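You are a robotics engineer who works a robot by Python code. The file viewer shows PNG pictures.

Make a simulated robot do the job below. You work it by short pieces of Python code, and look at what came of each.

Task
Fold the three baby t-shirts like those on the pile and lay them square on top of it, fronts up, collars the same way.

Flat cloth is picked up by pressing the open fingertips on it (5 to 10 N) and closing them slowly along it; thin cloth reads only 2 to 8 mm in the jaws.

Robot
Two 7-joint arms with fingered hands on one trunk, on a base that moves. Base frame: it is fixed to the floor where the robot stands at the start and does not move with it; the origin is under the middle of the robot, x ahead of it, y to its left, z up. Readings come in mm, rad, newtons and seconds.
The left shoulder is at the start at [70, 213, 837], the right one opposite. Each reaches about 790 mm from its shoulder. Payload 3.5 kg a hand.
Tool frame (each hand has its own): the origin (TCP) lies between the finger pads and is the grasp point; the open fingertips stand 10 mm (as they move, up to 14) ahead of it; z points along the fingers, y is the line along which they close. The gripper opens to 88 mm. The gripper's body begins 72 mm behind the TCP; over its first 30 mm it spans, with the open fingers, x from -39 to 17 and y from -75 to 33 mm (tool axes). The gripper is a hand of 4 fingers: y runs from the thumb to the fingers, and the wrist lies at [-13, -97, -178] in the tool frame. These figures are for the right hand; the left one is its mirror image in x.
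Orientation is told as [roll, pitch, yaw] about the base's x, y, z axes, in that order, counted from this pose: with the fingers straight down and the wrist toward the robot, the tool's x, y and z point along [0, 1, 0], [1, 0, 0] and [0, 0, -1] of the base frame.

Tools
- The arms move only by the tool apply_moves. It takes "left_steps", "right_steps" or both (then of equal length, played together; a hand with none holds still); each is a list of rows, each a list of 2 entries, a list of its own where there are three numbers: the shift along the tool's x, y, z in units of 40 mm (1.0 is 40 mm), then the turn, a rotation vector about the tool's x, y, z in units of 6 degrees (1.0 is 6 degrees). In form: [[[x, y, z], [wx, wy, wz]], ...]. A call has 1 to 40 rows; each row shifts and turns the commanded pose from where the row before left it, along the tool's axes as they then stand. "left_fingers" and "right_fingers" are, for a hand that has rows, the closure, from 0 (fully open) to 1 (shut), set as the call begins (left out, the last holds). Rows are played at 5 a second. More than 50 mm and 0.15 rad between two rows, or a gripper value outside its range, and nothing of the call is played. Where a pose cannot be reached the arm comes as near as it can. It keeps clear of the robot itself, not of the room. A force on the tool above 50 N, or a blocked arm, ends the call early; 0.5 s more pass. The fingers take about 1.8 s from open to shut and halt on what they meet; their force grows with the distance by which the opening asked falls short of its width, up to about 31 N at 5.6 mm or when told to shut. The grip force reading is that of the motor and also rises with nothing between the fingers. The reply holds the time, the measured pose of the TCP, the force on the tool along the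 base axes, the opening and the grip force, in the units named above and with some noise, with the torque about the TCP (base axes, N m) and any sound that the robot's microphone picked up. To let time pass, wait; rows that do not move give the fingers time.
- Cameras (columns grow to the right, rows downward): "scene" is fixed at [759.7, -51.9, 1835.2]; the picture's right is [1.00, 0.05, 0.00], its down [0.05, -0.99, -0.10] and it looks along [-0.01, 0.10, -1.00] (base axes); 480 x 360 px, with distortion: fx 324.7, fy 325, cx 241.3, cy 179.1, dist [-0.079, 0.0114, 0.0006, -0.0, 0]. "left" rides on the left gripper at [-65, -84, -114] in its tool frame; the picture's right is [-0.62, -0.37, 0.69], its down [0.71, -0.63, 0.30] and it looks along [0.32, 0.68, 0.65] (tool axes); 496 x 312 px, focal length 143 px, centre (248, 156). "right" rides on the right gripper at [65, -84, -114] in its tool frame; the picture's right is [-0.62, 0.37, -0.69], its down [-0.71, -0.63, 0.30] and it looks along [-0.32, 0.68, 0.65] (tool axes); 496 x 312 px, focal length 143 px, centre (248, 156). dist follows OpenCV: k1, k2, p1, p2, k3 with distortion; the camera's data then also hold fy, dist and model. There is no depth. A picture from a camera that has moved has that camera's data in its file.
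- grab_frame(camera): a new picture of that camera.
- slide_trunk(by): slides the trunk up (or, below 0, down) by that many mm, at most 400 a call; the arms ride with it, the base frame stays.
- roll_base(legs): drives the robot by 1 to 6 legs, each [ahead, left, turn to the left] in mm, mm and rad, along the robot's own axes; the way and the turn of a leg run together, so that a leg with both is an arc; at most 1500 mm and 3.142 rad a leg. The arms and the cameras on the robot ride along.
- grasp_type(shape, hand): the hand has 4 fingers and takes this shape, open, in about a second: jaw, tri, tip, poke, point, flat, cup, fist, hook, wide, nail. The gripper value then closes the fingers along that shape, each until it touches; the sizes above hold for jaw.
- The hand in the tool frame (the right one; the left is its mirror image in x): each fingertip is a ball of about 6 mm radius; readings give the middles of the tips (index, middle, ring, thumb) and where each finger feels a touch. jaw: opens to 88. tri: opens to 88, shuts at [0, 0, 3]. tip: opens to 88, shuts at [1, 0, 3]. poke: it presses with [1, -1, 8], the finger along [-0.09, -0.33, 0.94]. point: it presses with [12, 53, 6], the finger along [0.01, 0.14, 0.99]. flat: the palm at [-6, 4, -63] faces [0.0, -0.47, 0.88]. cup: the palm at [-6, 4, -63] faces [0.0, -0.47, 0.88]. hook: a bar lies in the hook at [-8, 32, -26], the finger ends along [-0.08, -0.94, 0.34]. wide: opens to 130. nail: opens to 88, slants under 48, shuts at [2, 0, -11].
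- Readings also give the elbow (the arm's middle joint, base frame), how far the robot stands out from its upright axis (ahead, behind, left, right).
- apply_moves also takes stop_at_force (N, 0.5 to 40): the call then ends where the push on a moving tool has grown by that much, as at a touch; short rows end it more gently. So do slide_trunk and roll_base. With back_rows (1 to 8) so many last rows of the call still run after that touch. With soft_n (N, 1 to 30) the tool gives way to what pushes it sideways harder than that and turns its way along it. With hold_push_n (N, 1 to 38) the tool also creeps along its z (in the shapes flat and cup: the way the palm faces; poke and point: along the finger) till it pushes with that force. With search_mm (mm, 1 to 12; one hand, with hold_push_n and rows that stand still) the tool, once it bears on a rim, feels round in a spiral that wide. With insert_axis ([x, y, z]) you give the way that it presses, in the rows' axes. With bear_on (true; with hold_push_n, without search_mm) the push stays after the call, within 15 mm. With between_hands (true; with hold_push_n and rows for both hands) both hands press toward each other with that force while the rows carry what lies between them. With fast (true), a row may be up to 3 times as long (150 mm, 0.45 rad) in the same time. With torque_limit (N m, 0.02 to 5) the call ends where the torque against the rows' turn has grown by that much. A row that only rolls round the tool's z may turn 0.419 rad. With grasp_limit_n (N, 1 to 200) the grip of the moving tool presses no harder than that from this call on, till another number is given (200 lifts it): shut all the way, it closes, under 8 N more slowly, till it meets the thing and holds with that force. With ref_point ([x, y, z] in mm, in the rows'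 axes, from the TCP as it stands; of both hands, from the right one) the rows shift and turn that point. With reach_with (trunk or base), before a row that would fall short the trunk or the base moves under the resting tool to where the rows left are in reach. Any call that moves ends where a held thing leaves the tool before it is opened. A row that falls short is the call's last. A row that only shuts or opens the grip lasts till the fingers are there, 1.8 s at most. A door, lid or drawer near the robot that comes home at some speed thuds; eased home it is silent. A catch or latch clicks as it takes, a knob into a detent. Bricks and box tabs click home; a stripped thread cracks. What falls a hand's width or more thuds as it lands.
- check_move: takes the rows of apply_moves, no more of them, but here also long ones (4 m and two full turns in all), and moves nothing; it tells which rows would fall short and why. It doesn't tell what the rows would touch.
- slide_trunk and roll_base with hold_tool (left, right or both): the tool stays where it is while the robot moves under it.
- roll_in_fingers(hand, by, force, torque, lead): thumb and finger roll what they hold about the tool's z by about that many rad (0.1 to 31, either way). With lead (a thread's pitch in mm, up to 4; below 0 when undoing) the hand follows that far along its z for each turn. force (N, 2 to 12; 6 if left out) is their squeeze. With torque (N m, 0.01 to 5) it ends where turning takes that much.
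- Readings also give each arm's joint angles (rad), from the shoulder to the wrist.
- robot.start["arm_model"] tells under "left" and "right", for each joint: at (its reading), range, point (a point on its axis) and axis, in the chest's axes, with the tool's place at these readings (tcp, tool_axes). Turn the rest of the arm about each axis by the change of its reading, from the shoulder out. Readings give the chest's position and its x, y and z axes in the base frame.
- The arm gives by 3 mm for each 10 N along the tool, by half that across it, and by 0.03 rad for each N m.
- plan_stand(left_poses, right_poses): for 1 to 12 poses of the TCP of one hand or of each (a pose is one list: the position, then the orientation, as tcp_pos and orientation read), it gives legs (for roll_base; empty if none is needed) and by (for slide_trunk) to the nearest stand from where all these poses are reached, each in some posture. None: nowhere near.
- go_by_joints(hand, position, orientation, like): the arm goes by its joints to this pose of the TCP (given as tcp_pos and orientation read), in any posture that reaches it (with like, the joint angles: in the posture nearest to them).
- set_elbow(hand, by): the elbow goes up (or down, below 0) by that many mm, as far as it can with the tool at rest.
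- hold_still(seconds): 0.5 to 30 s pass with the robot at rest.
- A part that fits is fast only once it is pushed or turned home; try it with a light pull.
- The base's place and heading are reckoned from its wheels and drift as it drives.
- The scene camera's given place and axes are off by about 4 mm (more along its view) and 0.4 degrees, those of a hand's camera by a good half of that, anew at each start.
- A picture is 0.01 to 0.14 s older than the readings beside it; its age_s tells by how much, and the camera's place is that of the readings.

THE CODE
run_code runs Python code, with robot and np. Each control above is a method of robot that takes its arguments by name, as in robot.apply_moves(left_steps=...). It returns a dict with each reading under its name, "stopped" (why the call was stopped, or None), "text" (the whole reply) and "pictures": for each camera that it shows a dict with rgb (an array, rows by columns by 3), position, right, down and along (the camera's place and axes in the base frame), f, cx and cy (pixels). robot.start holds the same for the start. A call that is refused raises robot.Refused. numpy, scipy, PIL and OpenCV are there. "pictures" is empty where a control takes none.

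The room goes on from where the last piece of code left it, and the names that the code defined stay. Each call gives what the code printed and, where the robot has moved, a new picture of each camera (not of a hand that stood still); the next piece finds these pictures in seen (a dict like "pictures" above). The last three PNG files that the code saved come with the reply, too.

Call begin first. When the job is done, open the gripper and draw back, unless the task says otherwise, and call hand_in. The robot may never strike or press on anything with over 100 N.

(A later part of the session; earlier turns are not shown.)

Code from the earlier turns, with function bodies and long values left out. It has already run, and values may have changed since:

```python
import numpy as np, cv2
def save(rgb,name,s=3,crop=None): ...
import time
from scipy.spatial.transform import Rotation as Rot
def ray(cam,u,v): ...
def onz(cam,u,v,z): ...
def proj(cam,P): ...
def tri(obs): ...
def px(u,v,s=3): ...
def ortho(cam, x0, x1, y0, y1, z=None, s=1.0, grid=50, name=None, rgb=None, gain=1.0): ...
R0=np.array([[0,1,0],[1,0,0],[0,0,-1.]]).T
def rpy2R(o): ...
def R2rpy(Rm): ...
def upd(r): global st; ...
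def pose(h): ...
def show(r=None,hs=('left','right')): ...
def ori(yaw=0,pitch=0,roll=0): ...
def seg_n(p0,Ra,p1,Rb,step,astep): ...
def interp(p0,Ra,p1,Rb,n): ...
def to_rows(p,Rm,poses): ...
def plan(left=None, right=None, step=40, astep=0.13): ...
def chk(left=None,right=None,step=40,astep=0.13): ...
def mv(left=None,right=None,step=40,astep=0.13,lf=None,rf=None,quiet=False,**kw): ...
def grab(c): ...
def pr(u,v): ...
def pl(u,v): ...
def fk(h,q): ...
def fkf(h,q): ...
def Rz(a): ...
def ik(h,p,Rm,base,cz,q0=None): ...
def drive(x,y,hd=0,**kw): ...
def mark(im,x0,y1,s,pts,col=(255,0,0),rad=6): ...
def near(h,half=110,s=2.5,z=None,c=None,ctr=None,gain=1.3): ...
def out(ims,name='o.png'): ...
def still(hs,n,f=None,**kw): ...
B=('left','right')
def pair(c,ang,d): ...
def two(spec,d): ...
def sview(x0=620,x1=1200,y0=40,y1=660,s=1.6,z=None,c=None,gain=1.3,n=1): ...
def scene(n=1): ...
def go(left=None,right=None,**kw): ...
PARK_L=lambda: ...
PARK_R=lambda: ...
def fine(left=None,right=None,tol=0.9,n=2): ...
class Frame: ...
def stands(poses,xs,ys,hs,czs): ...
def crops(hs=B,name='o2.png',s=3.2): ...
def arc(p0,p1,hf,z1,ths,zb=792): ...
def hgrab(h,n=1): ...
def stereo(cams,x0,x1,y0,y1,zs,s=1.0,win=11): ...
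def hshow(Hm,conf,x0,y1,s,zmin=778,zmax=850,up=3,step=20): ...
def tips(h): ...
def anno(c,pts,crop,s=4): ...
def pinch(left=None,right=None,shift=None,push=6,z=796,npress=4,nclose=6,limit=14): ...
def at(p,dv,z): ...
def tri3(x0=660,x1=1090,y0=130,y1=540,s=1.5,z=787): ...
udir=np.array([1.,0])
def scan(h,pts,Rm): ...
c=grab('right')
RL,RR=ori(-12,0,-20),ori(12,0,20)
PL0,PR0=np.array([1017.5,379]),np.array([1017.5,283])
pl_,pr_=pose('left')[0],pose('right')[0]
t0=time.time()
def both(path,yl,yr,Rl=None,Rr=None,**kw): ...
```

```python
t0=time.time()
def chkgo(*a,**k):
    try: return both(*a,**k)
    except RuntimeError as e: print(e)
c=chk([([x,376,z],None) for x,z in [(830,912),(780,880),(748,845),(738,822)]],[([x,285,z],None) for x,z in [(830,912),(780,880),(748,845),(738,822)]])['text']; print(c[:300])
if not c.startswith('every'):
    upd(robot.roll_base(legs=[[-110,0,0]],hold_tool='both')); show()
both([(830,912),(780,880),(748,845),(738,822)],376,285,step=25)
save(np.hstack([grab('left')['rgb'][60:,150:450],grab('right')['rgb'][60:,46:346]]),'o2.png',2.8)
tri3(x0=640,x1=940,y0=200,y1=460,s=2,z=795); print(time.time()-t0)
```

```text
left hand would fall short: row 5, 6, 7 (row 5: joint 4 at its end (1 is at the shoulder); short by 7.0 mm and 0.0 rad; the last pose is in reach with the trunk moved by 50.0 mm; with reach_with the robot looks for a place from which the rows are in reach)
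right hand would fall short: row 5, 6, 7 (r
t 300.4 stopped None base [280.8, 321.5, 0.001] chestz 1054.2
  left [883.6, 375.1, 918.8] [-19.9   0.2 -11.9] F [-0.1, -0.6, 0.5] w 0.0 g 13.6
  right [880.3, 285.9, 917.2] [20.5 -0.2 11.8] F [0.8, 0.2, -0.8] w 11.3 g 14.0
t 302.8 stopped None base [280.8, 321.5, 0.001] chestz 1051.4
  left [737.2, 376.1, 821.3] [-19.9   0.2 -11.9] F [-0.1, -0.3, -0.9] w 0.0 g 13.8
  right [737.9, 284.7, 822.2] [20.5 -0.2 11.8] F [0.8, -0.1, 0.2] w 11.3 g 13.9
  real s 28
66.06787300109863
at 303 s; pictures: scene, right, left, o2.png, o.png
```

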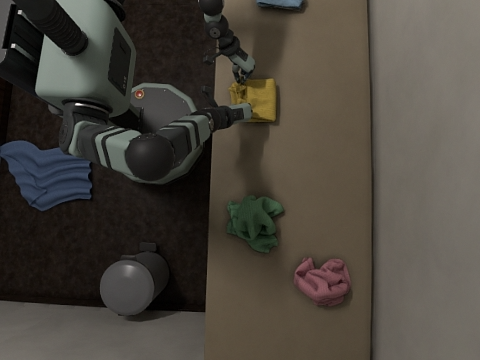

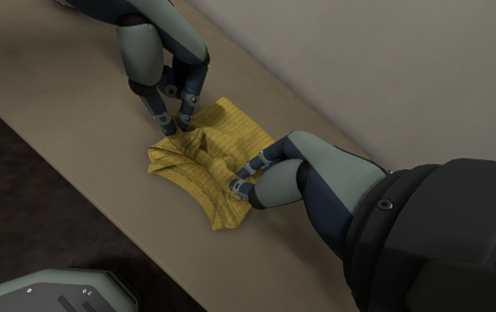

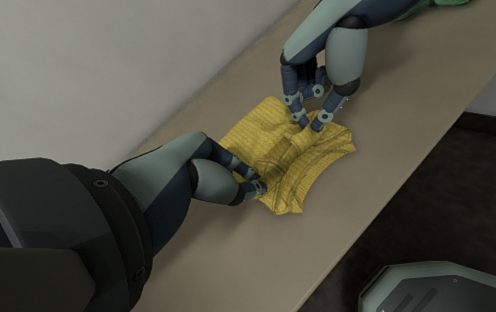

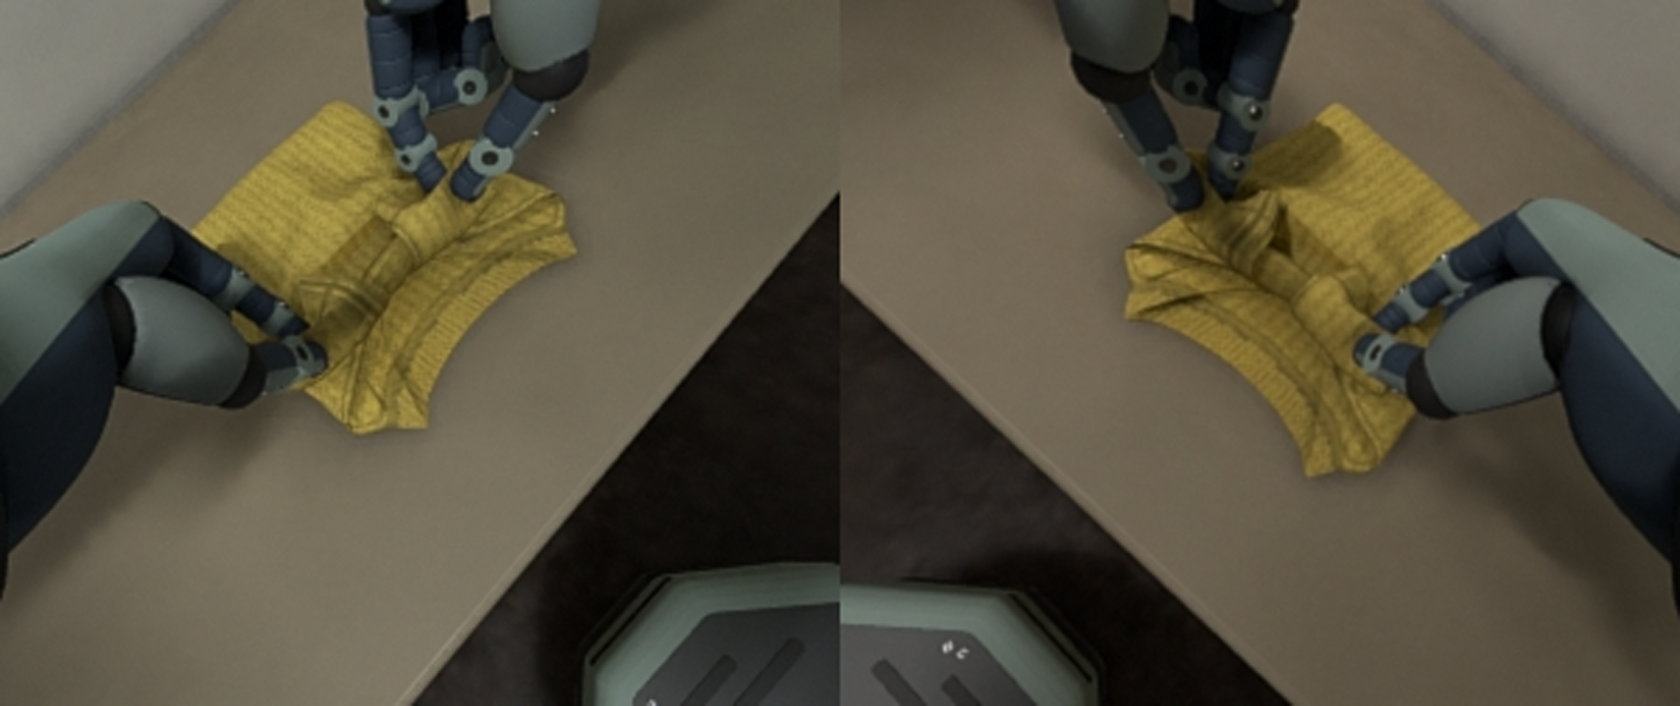

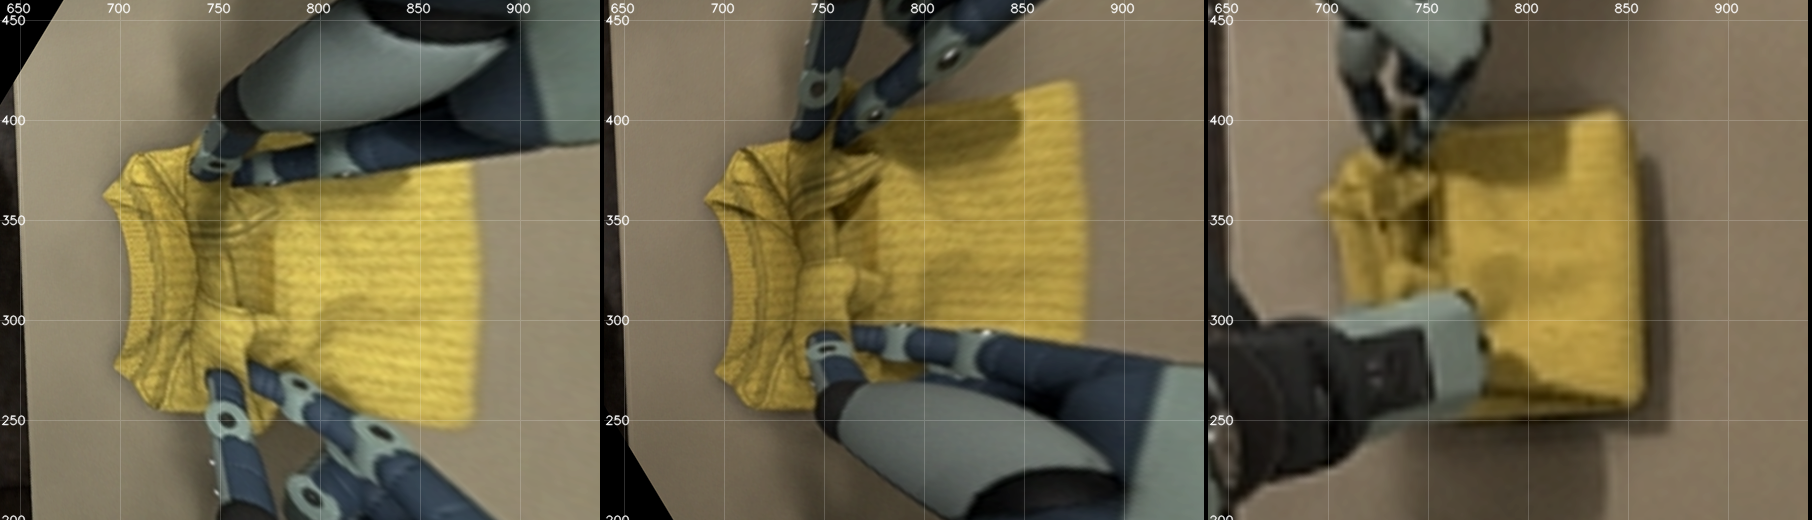

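```python
t0=time.time()
both([(770,875),(850,920),(800,890),(765,850),(754,822)],377,283,step=28)
tri3(x0=640,x1=940,y0=200,y1=460,s=2,z=795)
still(B,6,f=0.55); show()
a=np.hstack([grab(h)['rgb'][80:280,120:380] for h in B])
both([(740,815),(690,808),(680,850)],377,283,step=15)
b=np.hstack([grab(h)['rgb'][80:280,120:380] for h in B])
save(np.vstack([a,b]),'o2.png',2.6); print(time.time()-t0)
```

```text
t 306.1 stopped None base [280.8, 321.5, 0.001] chestz 1052.3
  left [753.4, 376.6, 823.3] [-19.9   0.2 -11.9] F [0.8, -0.7, 1.3] w 0.0 g 14.3
  right [754.5, 283.4, 822.7] [20.5 -0.2 11.8] F [-0.3, 0.6, -0.8] w 11.2 g 13.9
  real s 37
t 308.2 stopped None base [280.8, 321.5, 0.001] chestz 1052.3
  left [753.6, 376.6, 823.5] [-19.9   0.2 -12. ] F [0.7, -0.2, 0.1] w 39.3 g 0.1
  right [754.5, 283.4, 822.9] [20.5 -0.2 11.8] F [0.3, 0.0, 0.3] w 39.8 g 0.1
t 310.5 stopped None base [280.8, 321.5, 0.001] chestz 1051.4
  left [679.1, 378.2, 849.1] [-19.9   0.2 -11.9] F [-0.8, -0.2, 0.1] w 39.3 g 0.0
  right [681.2, 281.6, 850.2] [20.5 -0.2 11.8] F [0.8, 1.1, 0.8] w 39.8 g 0.0
  real s 19
83.91833877563477
at 310 s; pictures: scene, right, left, o.png, o2.png
```

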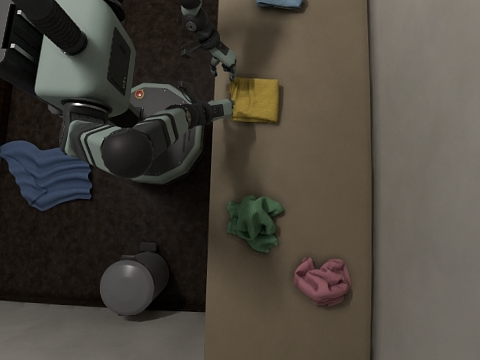

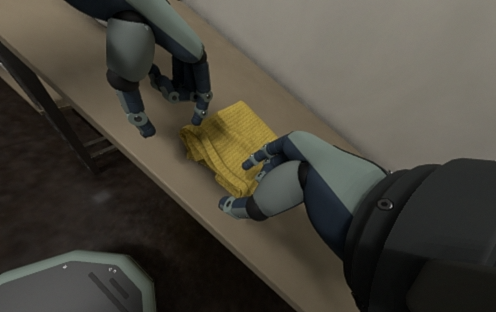

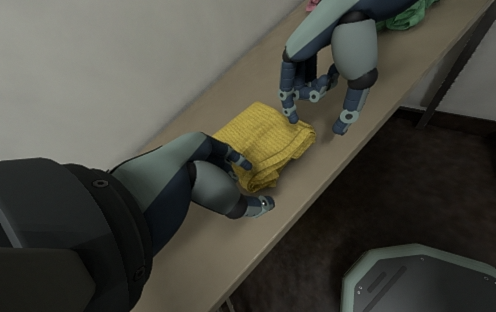

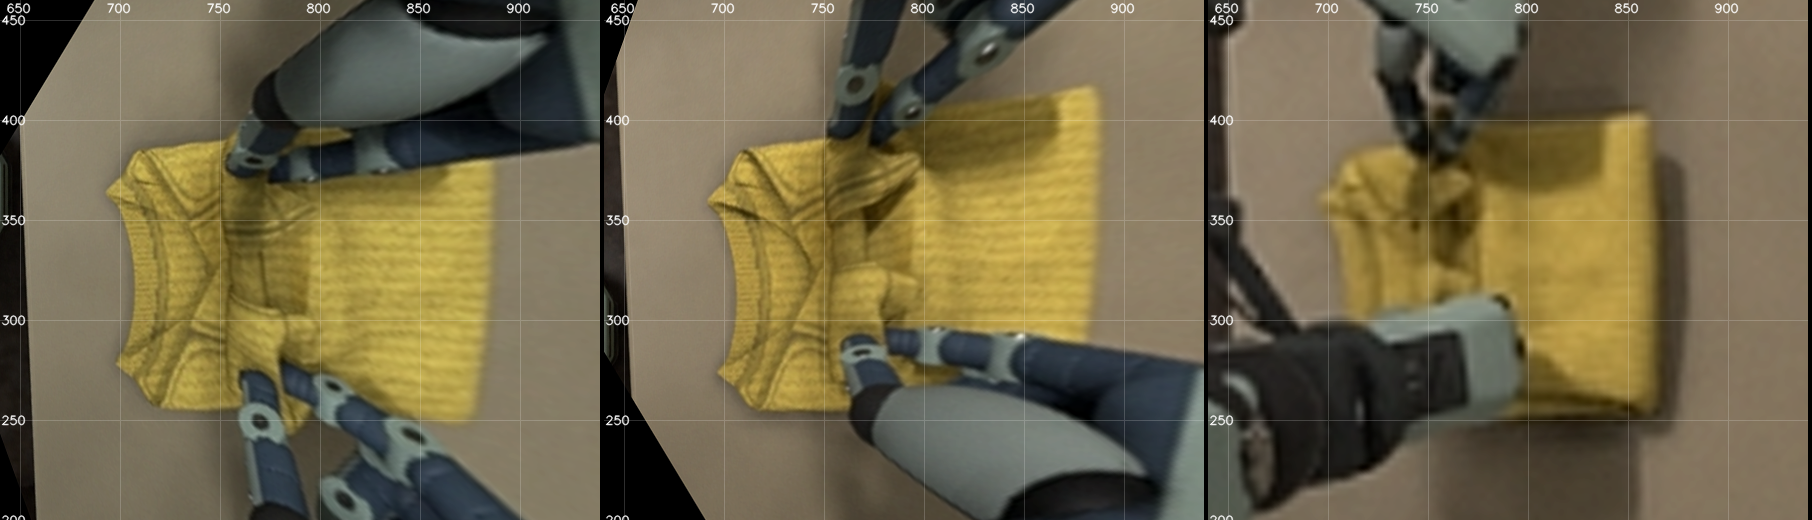

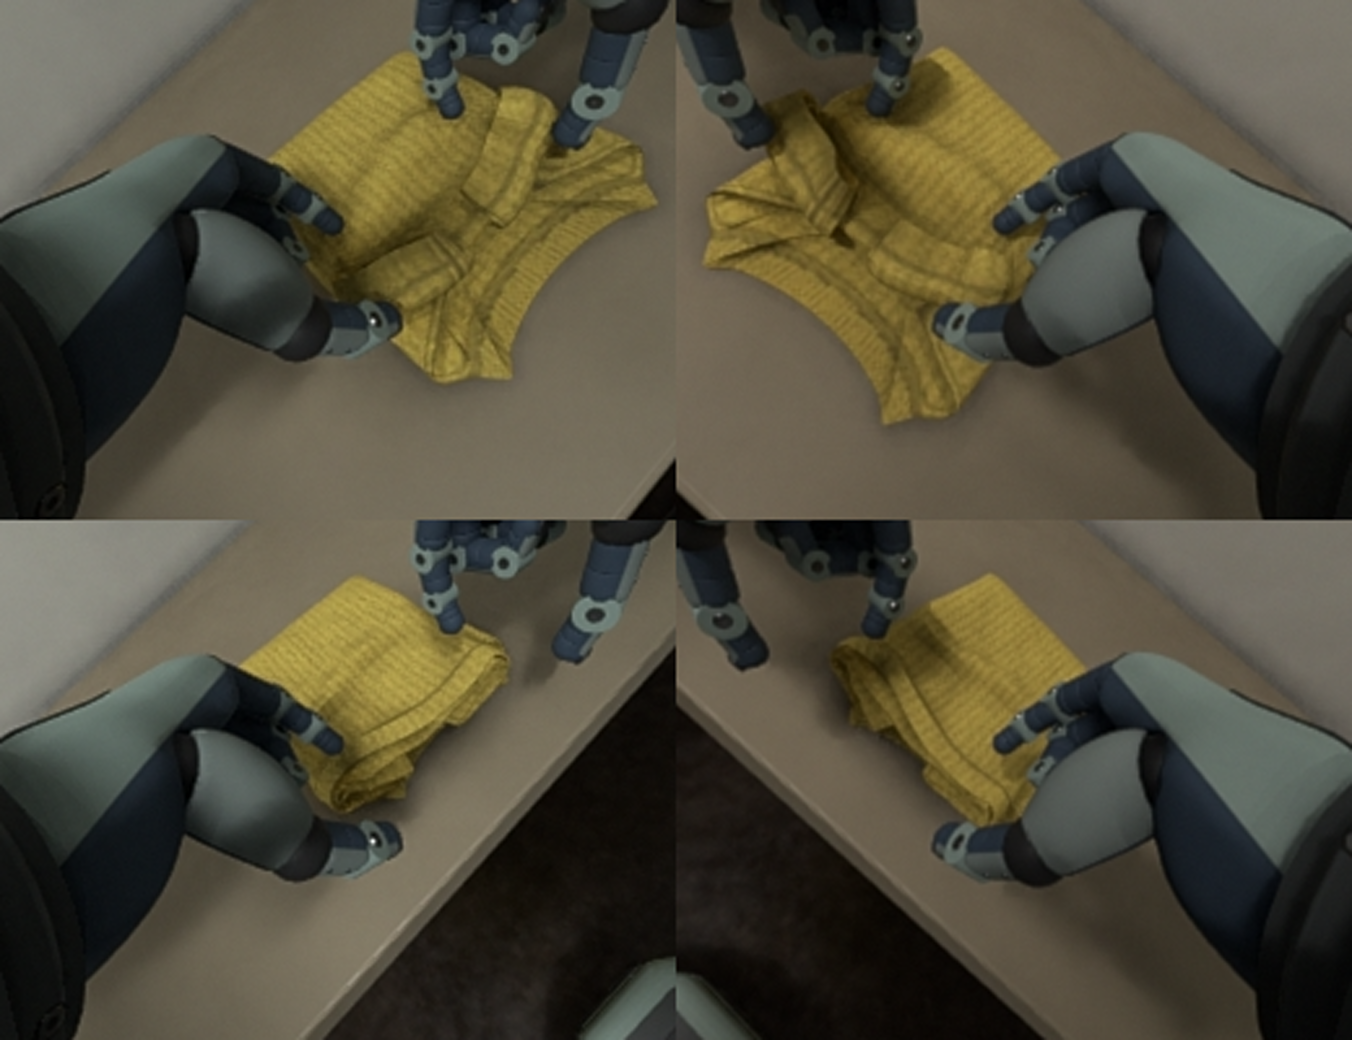

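```python
t0=time.time()
go(([790,560,930],ori(-20)),([790,90,930],ori(20)),step=45,quiet=True)
cs=scene(2)
cams=scan('right',[[790,230,900],[810,270,905],[770,260,905],[830,220,905]],ori(15,0,10))
Hm,conf,_=stereo(cams,670,890,230,430,np.arange(774,850,1.5),s=1.0,win=9)
out([ortho(cs,670,890,230,430,s=3,gain=1.3,z=805,grid=20),ortho(cams[1],670,890,230,430,s=3,gain=1.3,z=810,grid=20),hshow(Hm,conf,670,430,1.0,zmax=840,step=15)]); 
save(cams[0]['rgb'][:250,:300],'r.png',4); print(time.time()-t0)
```

```text
17.65915322303772
at 316 s; pictures: scene, right, left, o.png, r.png
```

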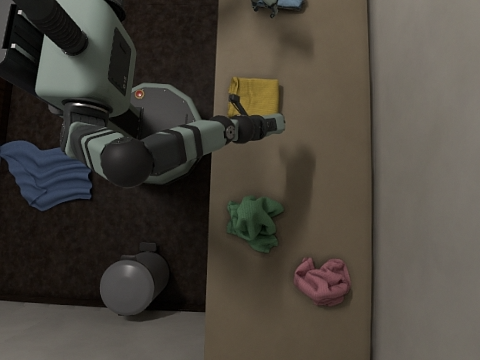

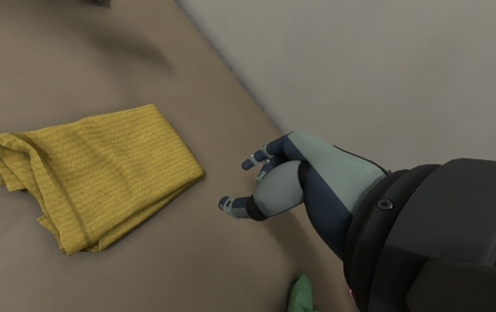

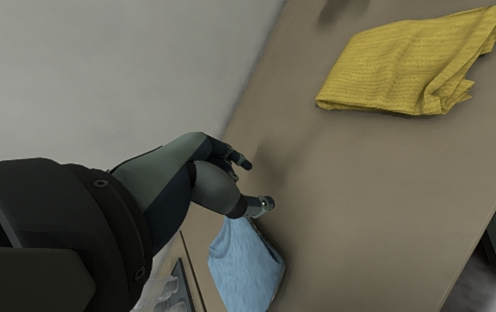

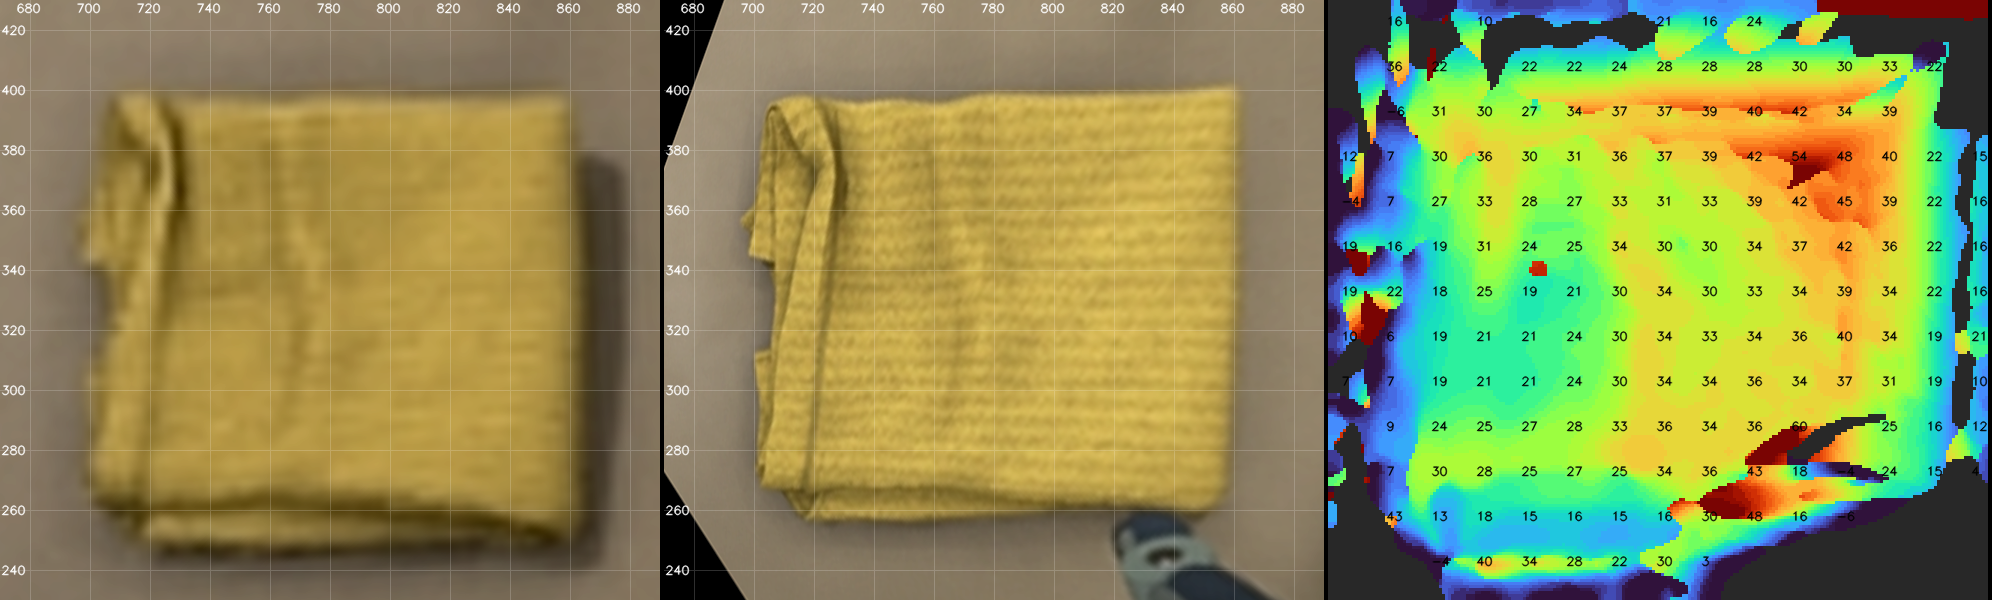

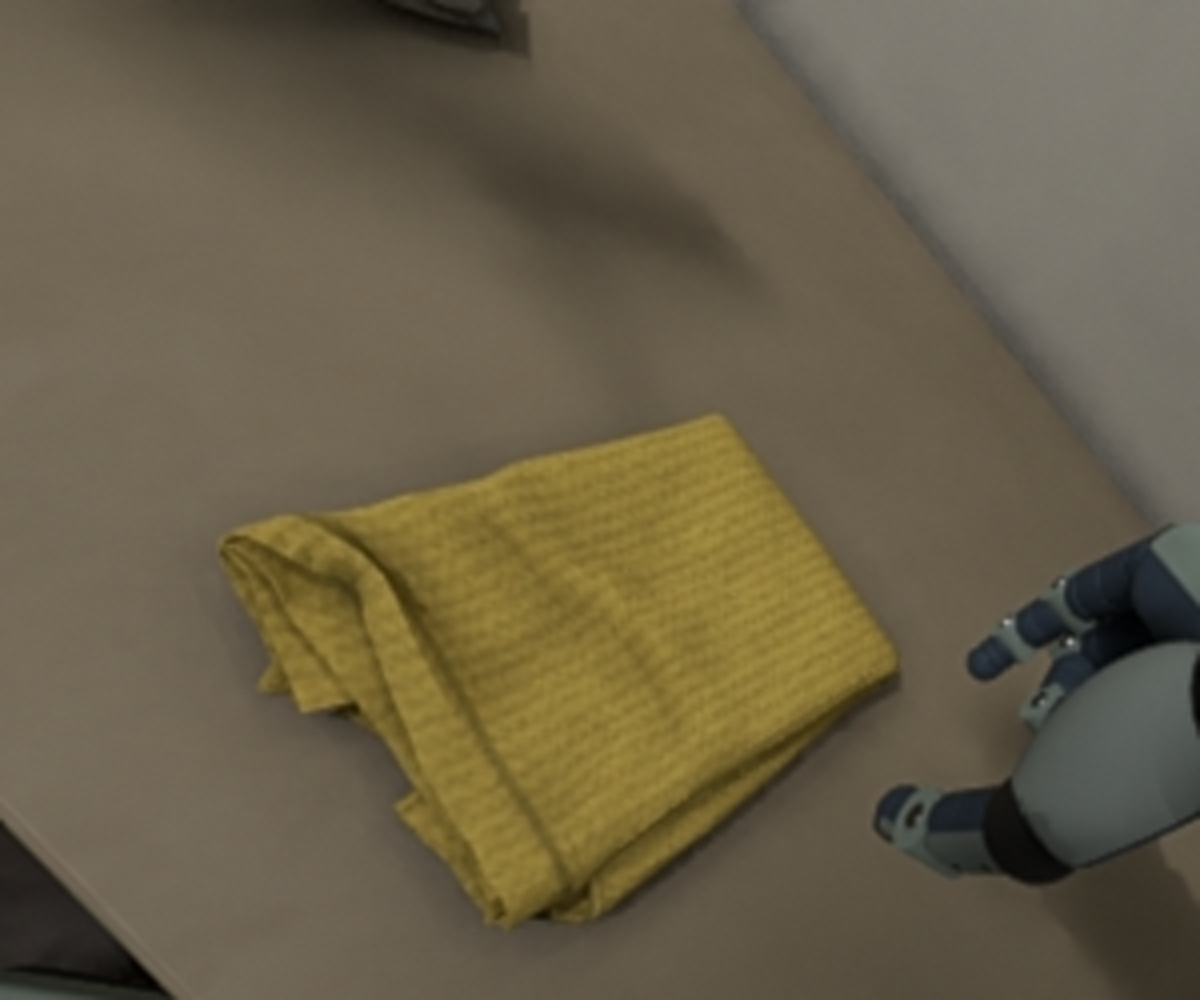

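```python
t0=time.time()
go(([738,378,850],RL),([738,272,850],RR),lf=0.62,rf=0.62,step=45)
pinch(([738,376],RL),([738,275],RR),shift={'left':5*udir,'right':5*udir},z=802,push=8,npress=5,nclose=7,limit=18)
pl_,pr_=pose('left')[0],pose('right')[0]
go((pl_+[8,1,45],None),(pr_+[8,-1,45],None),step=12)
save(np.hstack([grab('left')['rgb'][60:,150:450],grab('right')['rgb'][60:,46:346]]),'o2.png',2.8); print(time.time()-t0)
```

```text
t 318.3 stopped None base [280.8, 321.5, 0.001] chestz 1051.7
  left [737.1, 380.2, 850.8] [-19.8   0.2 -12.4] F [-0.9, 0.0, 0.1] w 34.1 g 0.0
  right [739.6, 271.9, 849.1] [19.7 -0.3 11.7] F [-0.1, 0.4, 0.2] w 32.9 g 0.0
  real s 3
t 321.4 stopped None base [280.8, 321.5, 0.001] chestz 1051.3
  left [738.1, 373.1, 796.4] [-19.9  -0.5 -11.8] F [0.3, 1.6, 6.3] w 32.2 g 0.2
  right [739.7, 278.4, 796.7] [20.2 -0.4 11.6] F [0.6, -3.4, 7.7] w 30.9 g 0.0
t 323.3 stopped None base [280.8, 321.5, 0.001] chestz 1051.2
  left [741.3, 372.2, 796.1] [-20.   -0.6 -11.8] F [-0.4, 0.5, 7.7] w 2.3 g 18.1
  right [743.3, 279.5, 796.4] [20.4 -0.4 11.7] F [-0.3, 0.7, 8.0] w 4.8 g 18.4
[[[-2.3, 4.5, 3.4], [-1.7, -9.8, 2.5]], [[0.3, 11.2, 3.8], [0.8, -7.7, 2.4]]]
t 325.3 stopped None base [280.8, 321.5, 0.001] chestz 1050.4
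  left [750.2, 373.5, 835.7] [-19.7  -0.3 -11.7] F [0.3, 0.3, -0.1] w 0.3 g 17.8
  right [750.9, 278.4, 836.9] [20.2  0.  11.8] F [0.4, 1.1, 0.5] w 2.7 g 17.6
  real s 32
114.5942223072052
at 325 s; pictures: scene, right, left, o2.png
```

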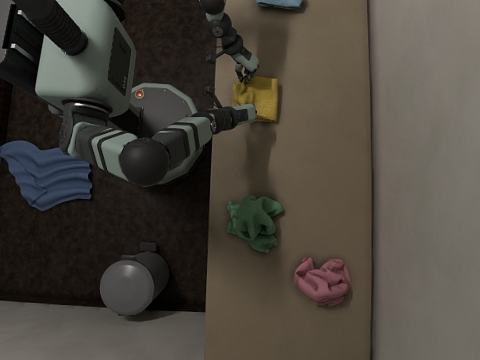

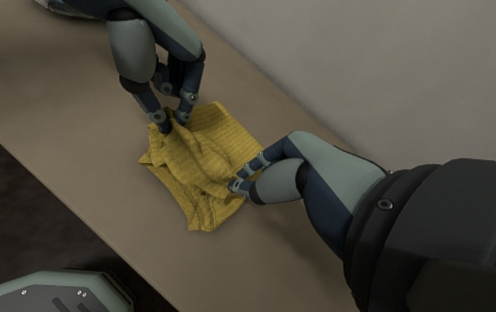

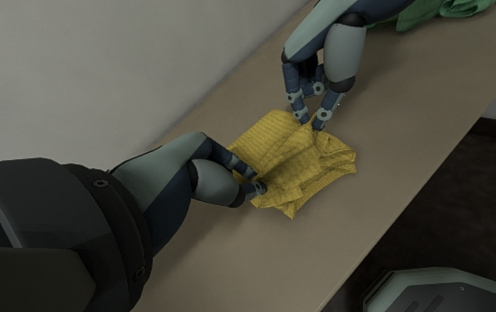

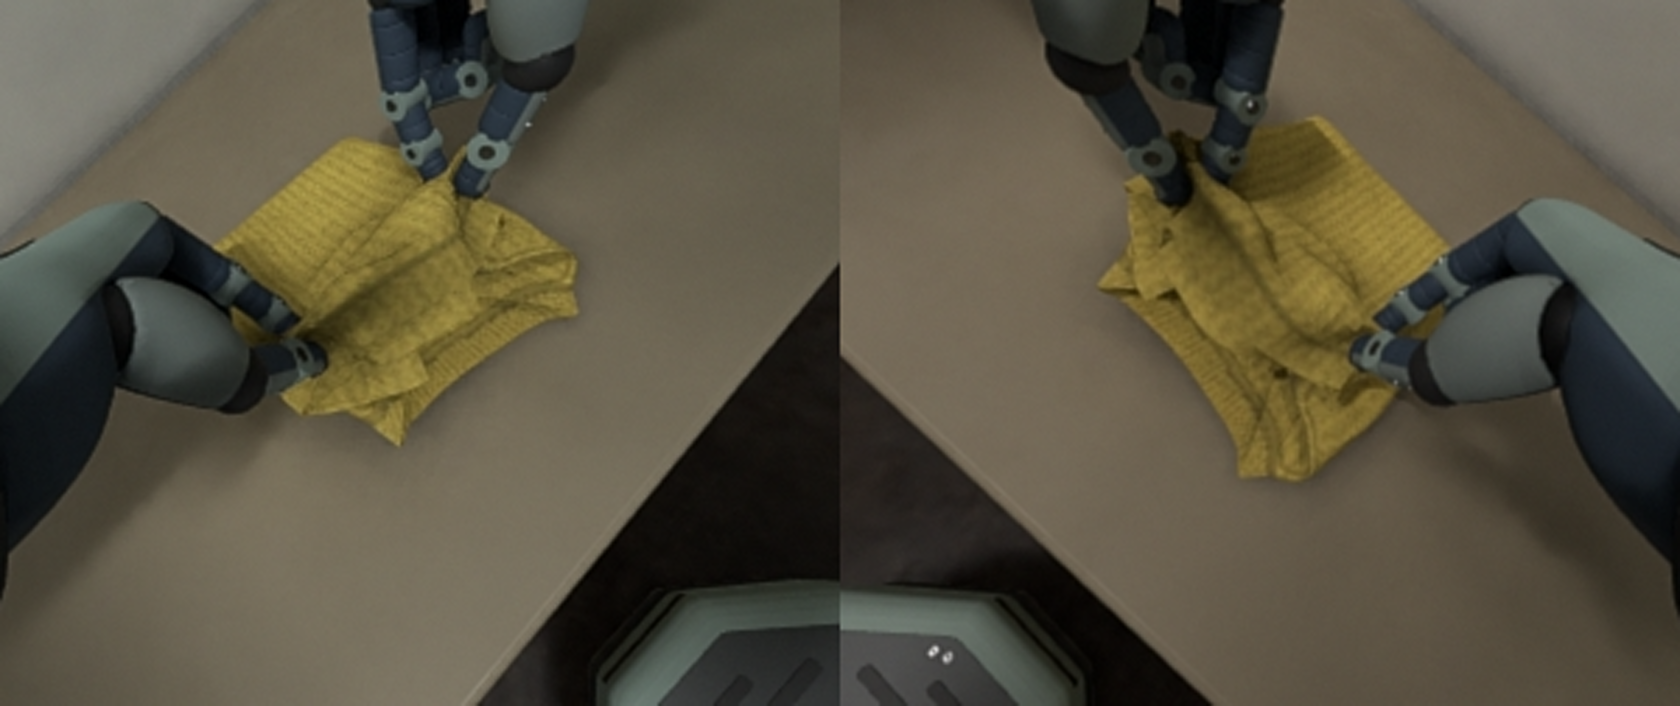

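```python
t0=time.time()
both([(790,890),(860,915)],373,278,step=25)
cl,cr=grab('left'),grab('right')
out([ortho(c,670,900,220,430,s=3,gain=1.3,z=792,grid=20) for c in (cl,cr,scene())]); print(time.time()-t0)
```

```text
t 327.1 stopped None base [280.8, 321.5, 0.001] chestz 1050.4
  left [858.0, 371.0, 915.7] [-19.7  -0.3 -11.9] F [0.4, 0.3, -0.1] w 0.3 g 18.2
  right [860.4, 277.3, 914.4] [20.2  0.  11.8] F [-0.1, -0.3, -0.2] w 2.7 g 17.9
  real s 27
30.799026012420654
at 327 s; pictures: scene, right, left
```

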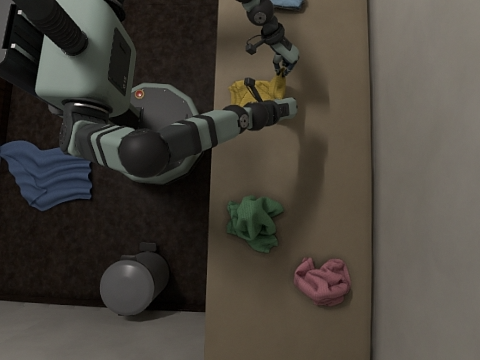

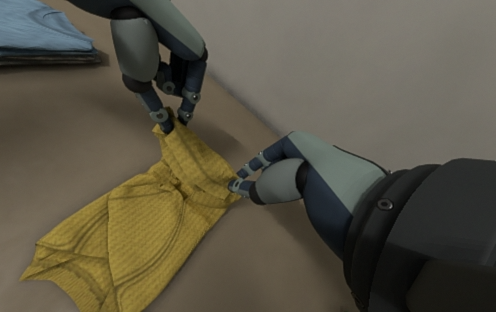

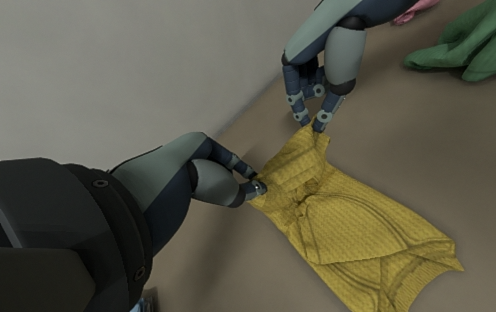

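View /workdir/runs/start0/o.png

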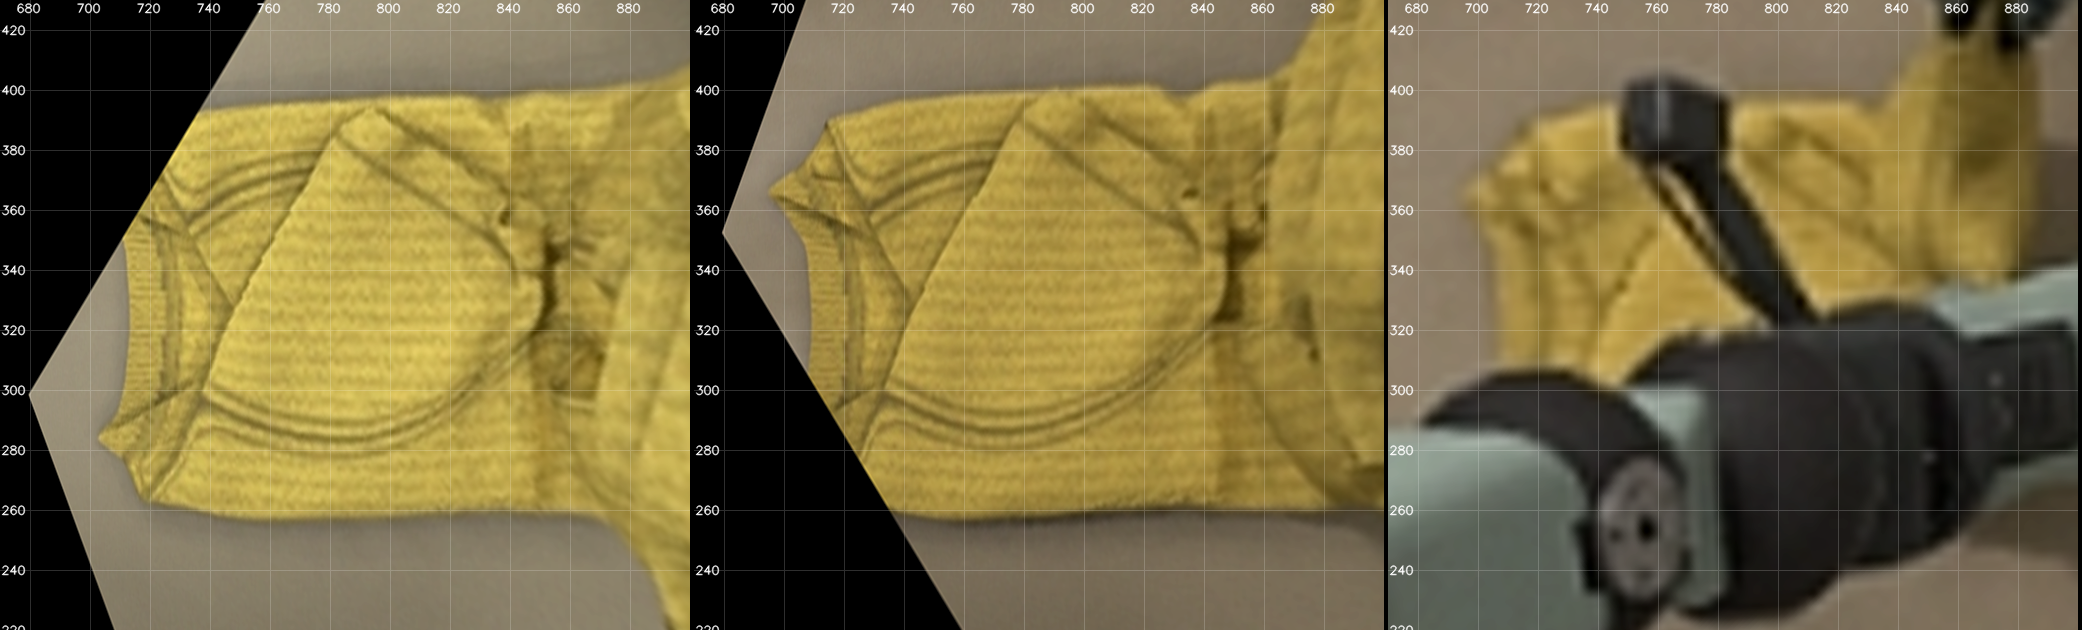

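```python
t0=time.time()
both([(810,895),(775,855),(760,818)],373,277,step=25)
tri3(x0=660,x1=920,y0=220,y1=440,s=2.4,z=800); print(time.time()-t0)
```

```text
t 329.3 stopped None base [280.8, 321.5, 0.001] chestz 1050.6
  left [760.6, 374.6, 819.2] [-19.7  -0.3 -11.8] F [0.3, -0.2, -0.3] w 0.3 g 17.6
  right [759.6, 275.4, 819.0] [20.2  0.  11.8] F [1.1, -0.1, -0.3] w 2.6 g 18.0
  real s 21
27.426329374313354
at 329 s; pictures: scene, right, left, o.png
```

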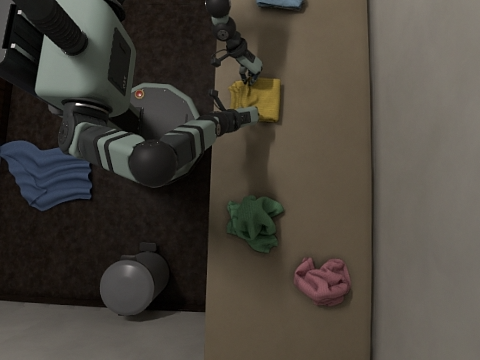

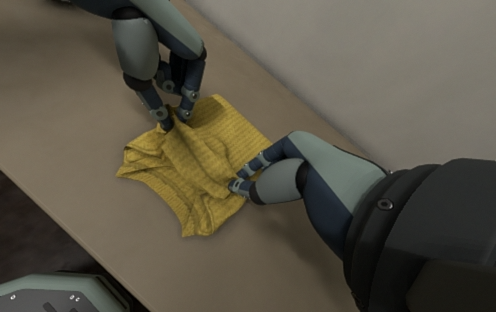

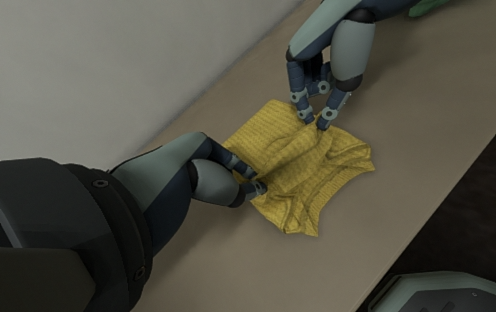

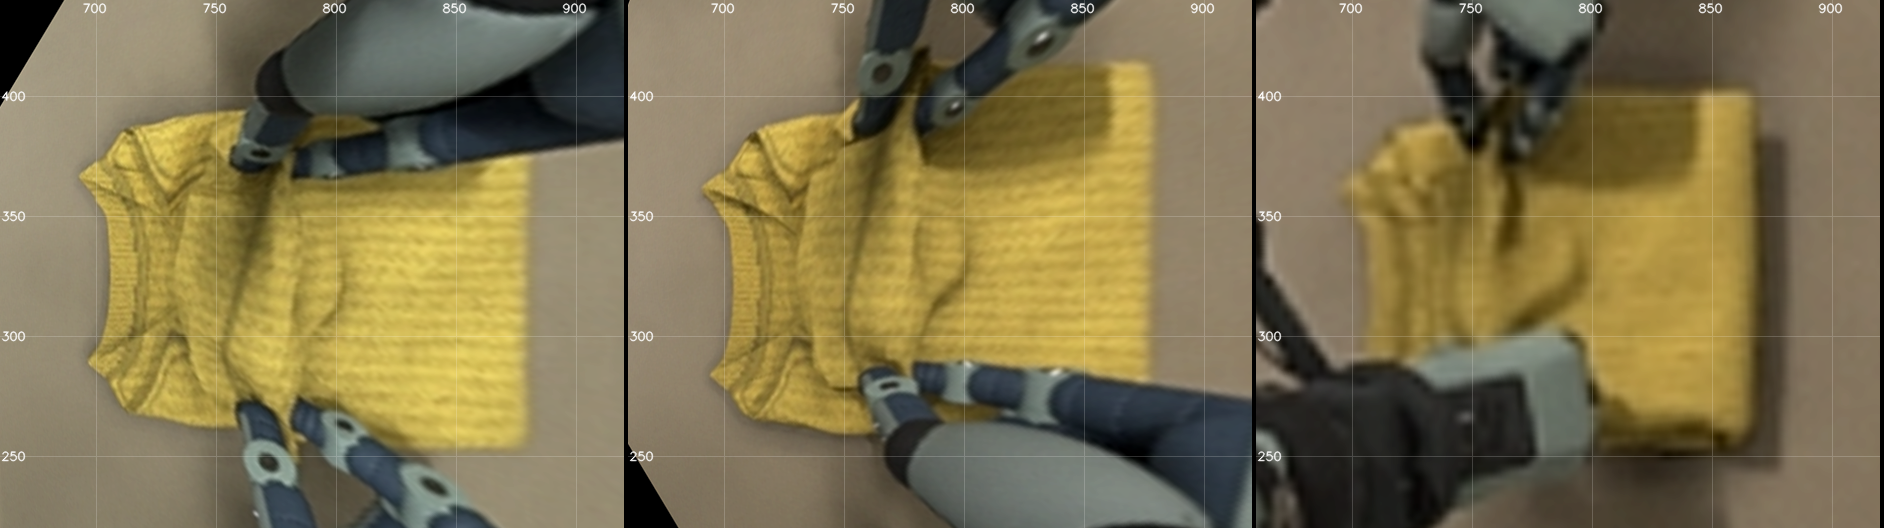

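```python
t0=time.time()
still(B,6,f=0.55)
both([(745,816),(685,811),(680,850)],374,276,step=15)
go(([790,520,900],ori(-20)),([790,130,900],ori(20)),step=45,quiet=True)
tri3(x0=660,x1=920,y0=220,y1=440,s=2.4,z=808)
def Ry(a): return Rot.from_euler('y',a,degrees=True).as_matrix()
def Rx(a): return Rot.from_euler('x',a,degrees=True).as_matrix()
for bx in (170,120):
  for cz in (850,950,1050):
    for pit in (-90,-70):
      for ro in (30,45):
        print(bx,cz,pit,ro,ik('right',[630,280,785],Ry(pit)@Rx(ro)@R0,(bx,325,0),cz,q0=np.array([0.3,0.5,0.3,2,0,0,0])))
print(time.time()-t0)
```

```text
t 334.3 stopped None base [280.8, 321.5, 0.001] chestz 1053.1
  left [679.5, 374.2, 849.9] [-19.7  -0.4 -11.9] F [-1.0, -0.3, 0.1] w 39.8 g 0.2
  right [679.4, 278.5, 850.6] [20.2  0.  11.8] F [0.5, 0.2, 0.6] w 40.3 g 0.0
  real s 25
170 850 -90 30 (55.9, array([-0.1 ,  0.13,  2.49,  2.37, -0.32,  0.04,  2.92]), array([238.,  91., 554.]))
170 850 -90 45 (100.6, array([-0.11,  0.12,  2.49,  2.41, -0.25,  0.12,  2.92]), array([233.,  96., 554.]))
170 850 -70 30 (46.4, array([-0.04, -0.03,  2.49,  2.43, -0.41,  0.46,  2.92]), array([255., 138., 555.]))
170 850 -70 45 (91.5, array([-0.05, -0.12,  2.49,  2.43, -0.37,  0.54,  2.92]), array([253., 166., 559.]))
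170 950 -90 30 (68.5, array([-0.21,  0.19,  2.49,  2.13, -0.31, -0.31,  2.92]), array([204.,  74., 659.]))
170 950 -90 45 (109.5, array([-0.21,  0.24,  2.49,  2.15, -0.22, -0.29,  2.92]), array([207.,  60., 661.]))
170 950 -70 30 (60.2, array([-0.25,  0.07,  2.49,  2.35, -0.38,  0.22,  2.92]), array([191., 110., 658.]))
170 950 -70 45 (148.3, array([ 0.74,  0.16,  2.49,  0.42,  1.39, -1.64,  2.64]), array([459.,  82., 750.]))
170 1050 -90 30 (67.5, array([ 0.5 ,  0.08,  2.49,  0.45,  1.39, -1.84,  1.98]), array([407., 108., 803.]))
170 1050 -90 45 (56.0, array([ 0.54,  0.18,  2.49,  0.53,  1.39, -1.67,  2.27]), array([413.,  77., 810.]))
170 1050 -70 30 (116.9, array([ 0.51,  0.07,  2.49,  0.35,  1.39, -1.83,  2.14]), array([409., 111., 804.]))
170 1050 -70 45 (97.4, array([ 0.6 ,  0.15,  2.49,  0.35,  1.39, -1.64,  2.51]), array([428.,  87., 820.]))
120 850 -90 30 (69.6, array([ 0.05,  0.09,  2.49,  2.24, -0.38,  0.08,  2.92]), array([232., 105., 556.]))
120 850 -90 45 (114.2, array([ 0.04,  0.07,  2.49,  2.28, -0.32,  0.16,  2.92]), array([227., 109., 556.]))
120 850 -70 30 (53.8, array([ 0.14, -0.01,  2.49,  2.38, -0.54,  0.63,  2.92]), array([257., 133., 561.]))
120 850 -70 45 (97.8, array([ 0.15, -0.08,  2.49,  2.43, -0.55,  0.77,  2.92]), array([260., 154., 564.]))
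120 950 -90 30 (101.4, array([ 0.76,  0.05,  2.49,  0.35,  1.39, -1.85,  2.09]), array([414., 115., 753.]))
120 950 -90 45 (122.9, array([-0.07,  0.18,  2.49,  2.03, -0.26, -0.23,  2.92]), array([197.,  76., 656.]))
120 950 -70 30 (152.5, array([ 2.89,  2.49, -0.79,  2.43, -0.6 , -0.  ,  2.92]), array([151., -51., 706.]))
120 950 -70 45 (179.8, array([ 2.89,  2.49, -0.81,  2.43, -0.56, -0.02,  2.92]), array([151., -51., 706.]))
120 1050 -90 30 (56.1, array([ 0.61,  0.08,  2.49,  0.35,  1.39, -1.82,  2.03]), array([382., 107., 822.]))
120 1050 -90 45 (38.9, array([ 0.68,  0.14,  2.49,  0.35,  1.39, -1.64,  2.32]), array([396.,  88., 835.]))
120 1050 -70 30 (115.0, array([ 0.59,  0.12,  2.49,  0.35,  1.39, -1.78,  2.22]), array([376.,  96., 818.]))
120 1050 -70 45 (89.1, array([ 0.67,  0.19,  2.49,  0.35,  1.39, -1.58,  2.58]), array([395.,  75., 836.]))
59.96595287322998
at 336 s; pictures: scene, right, left, o.png
```

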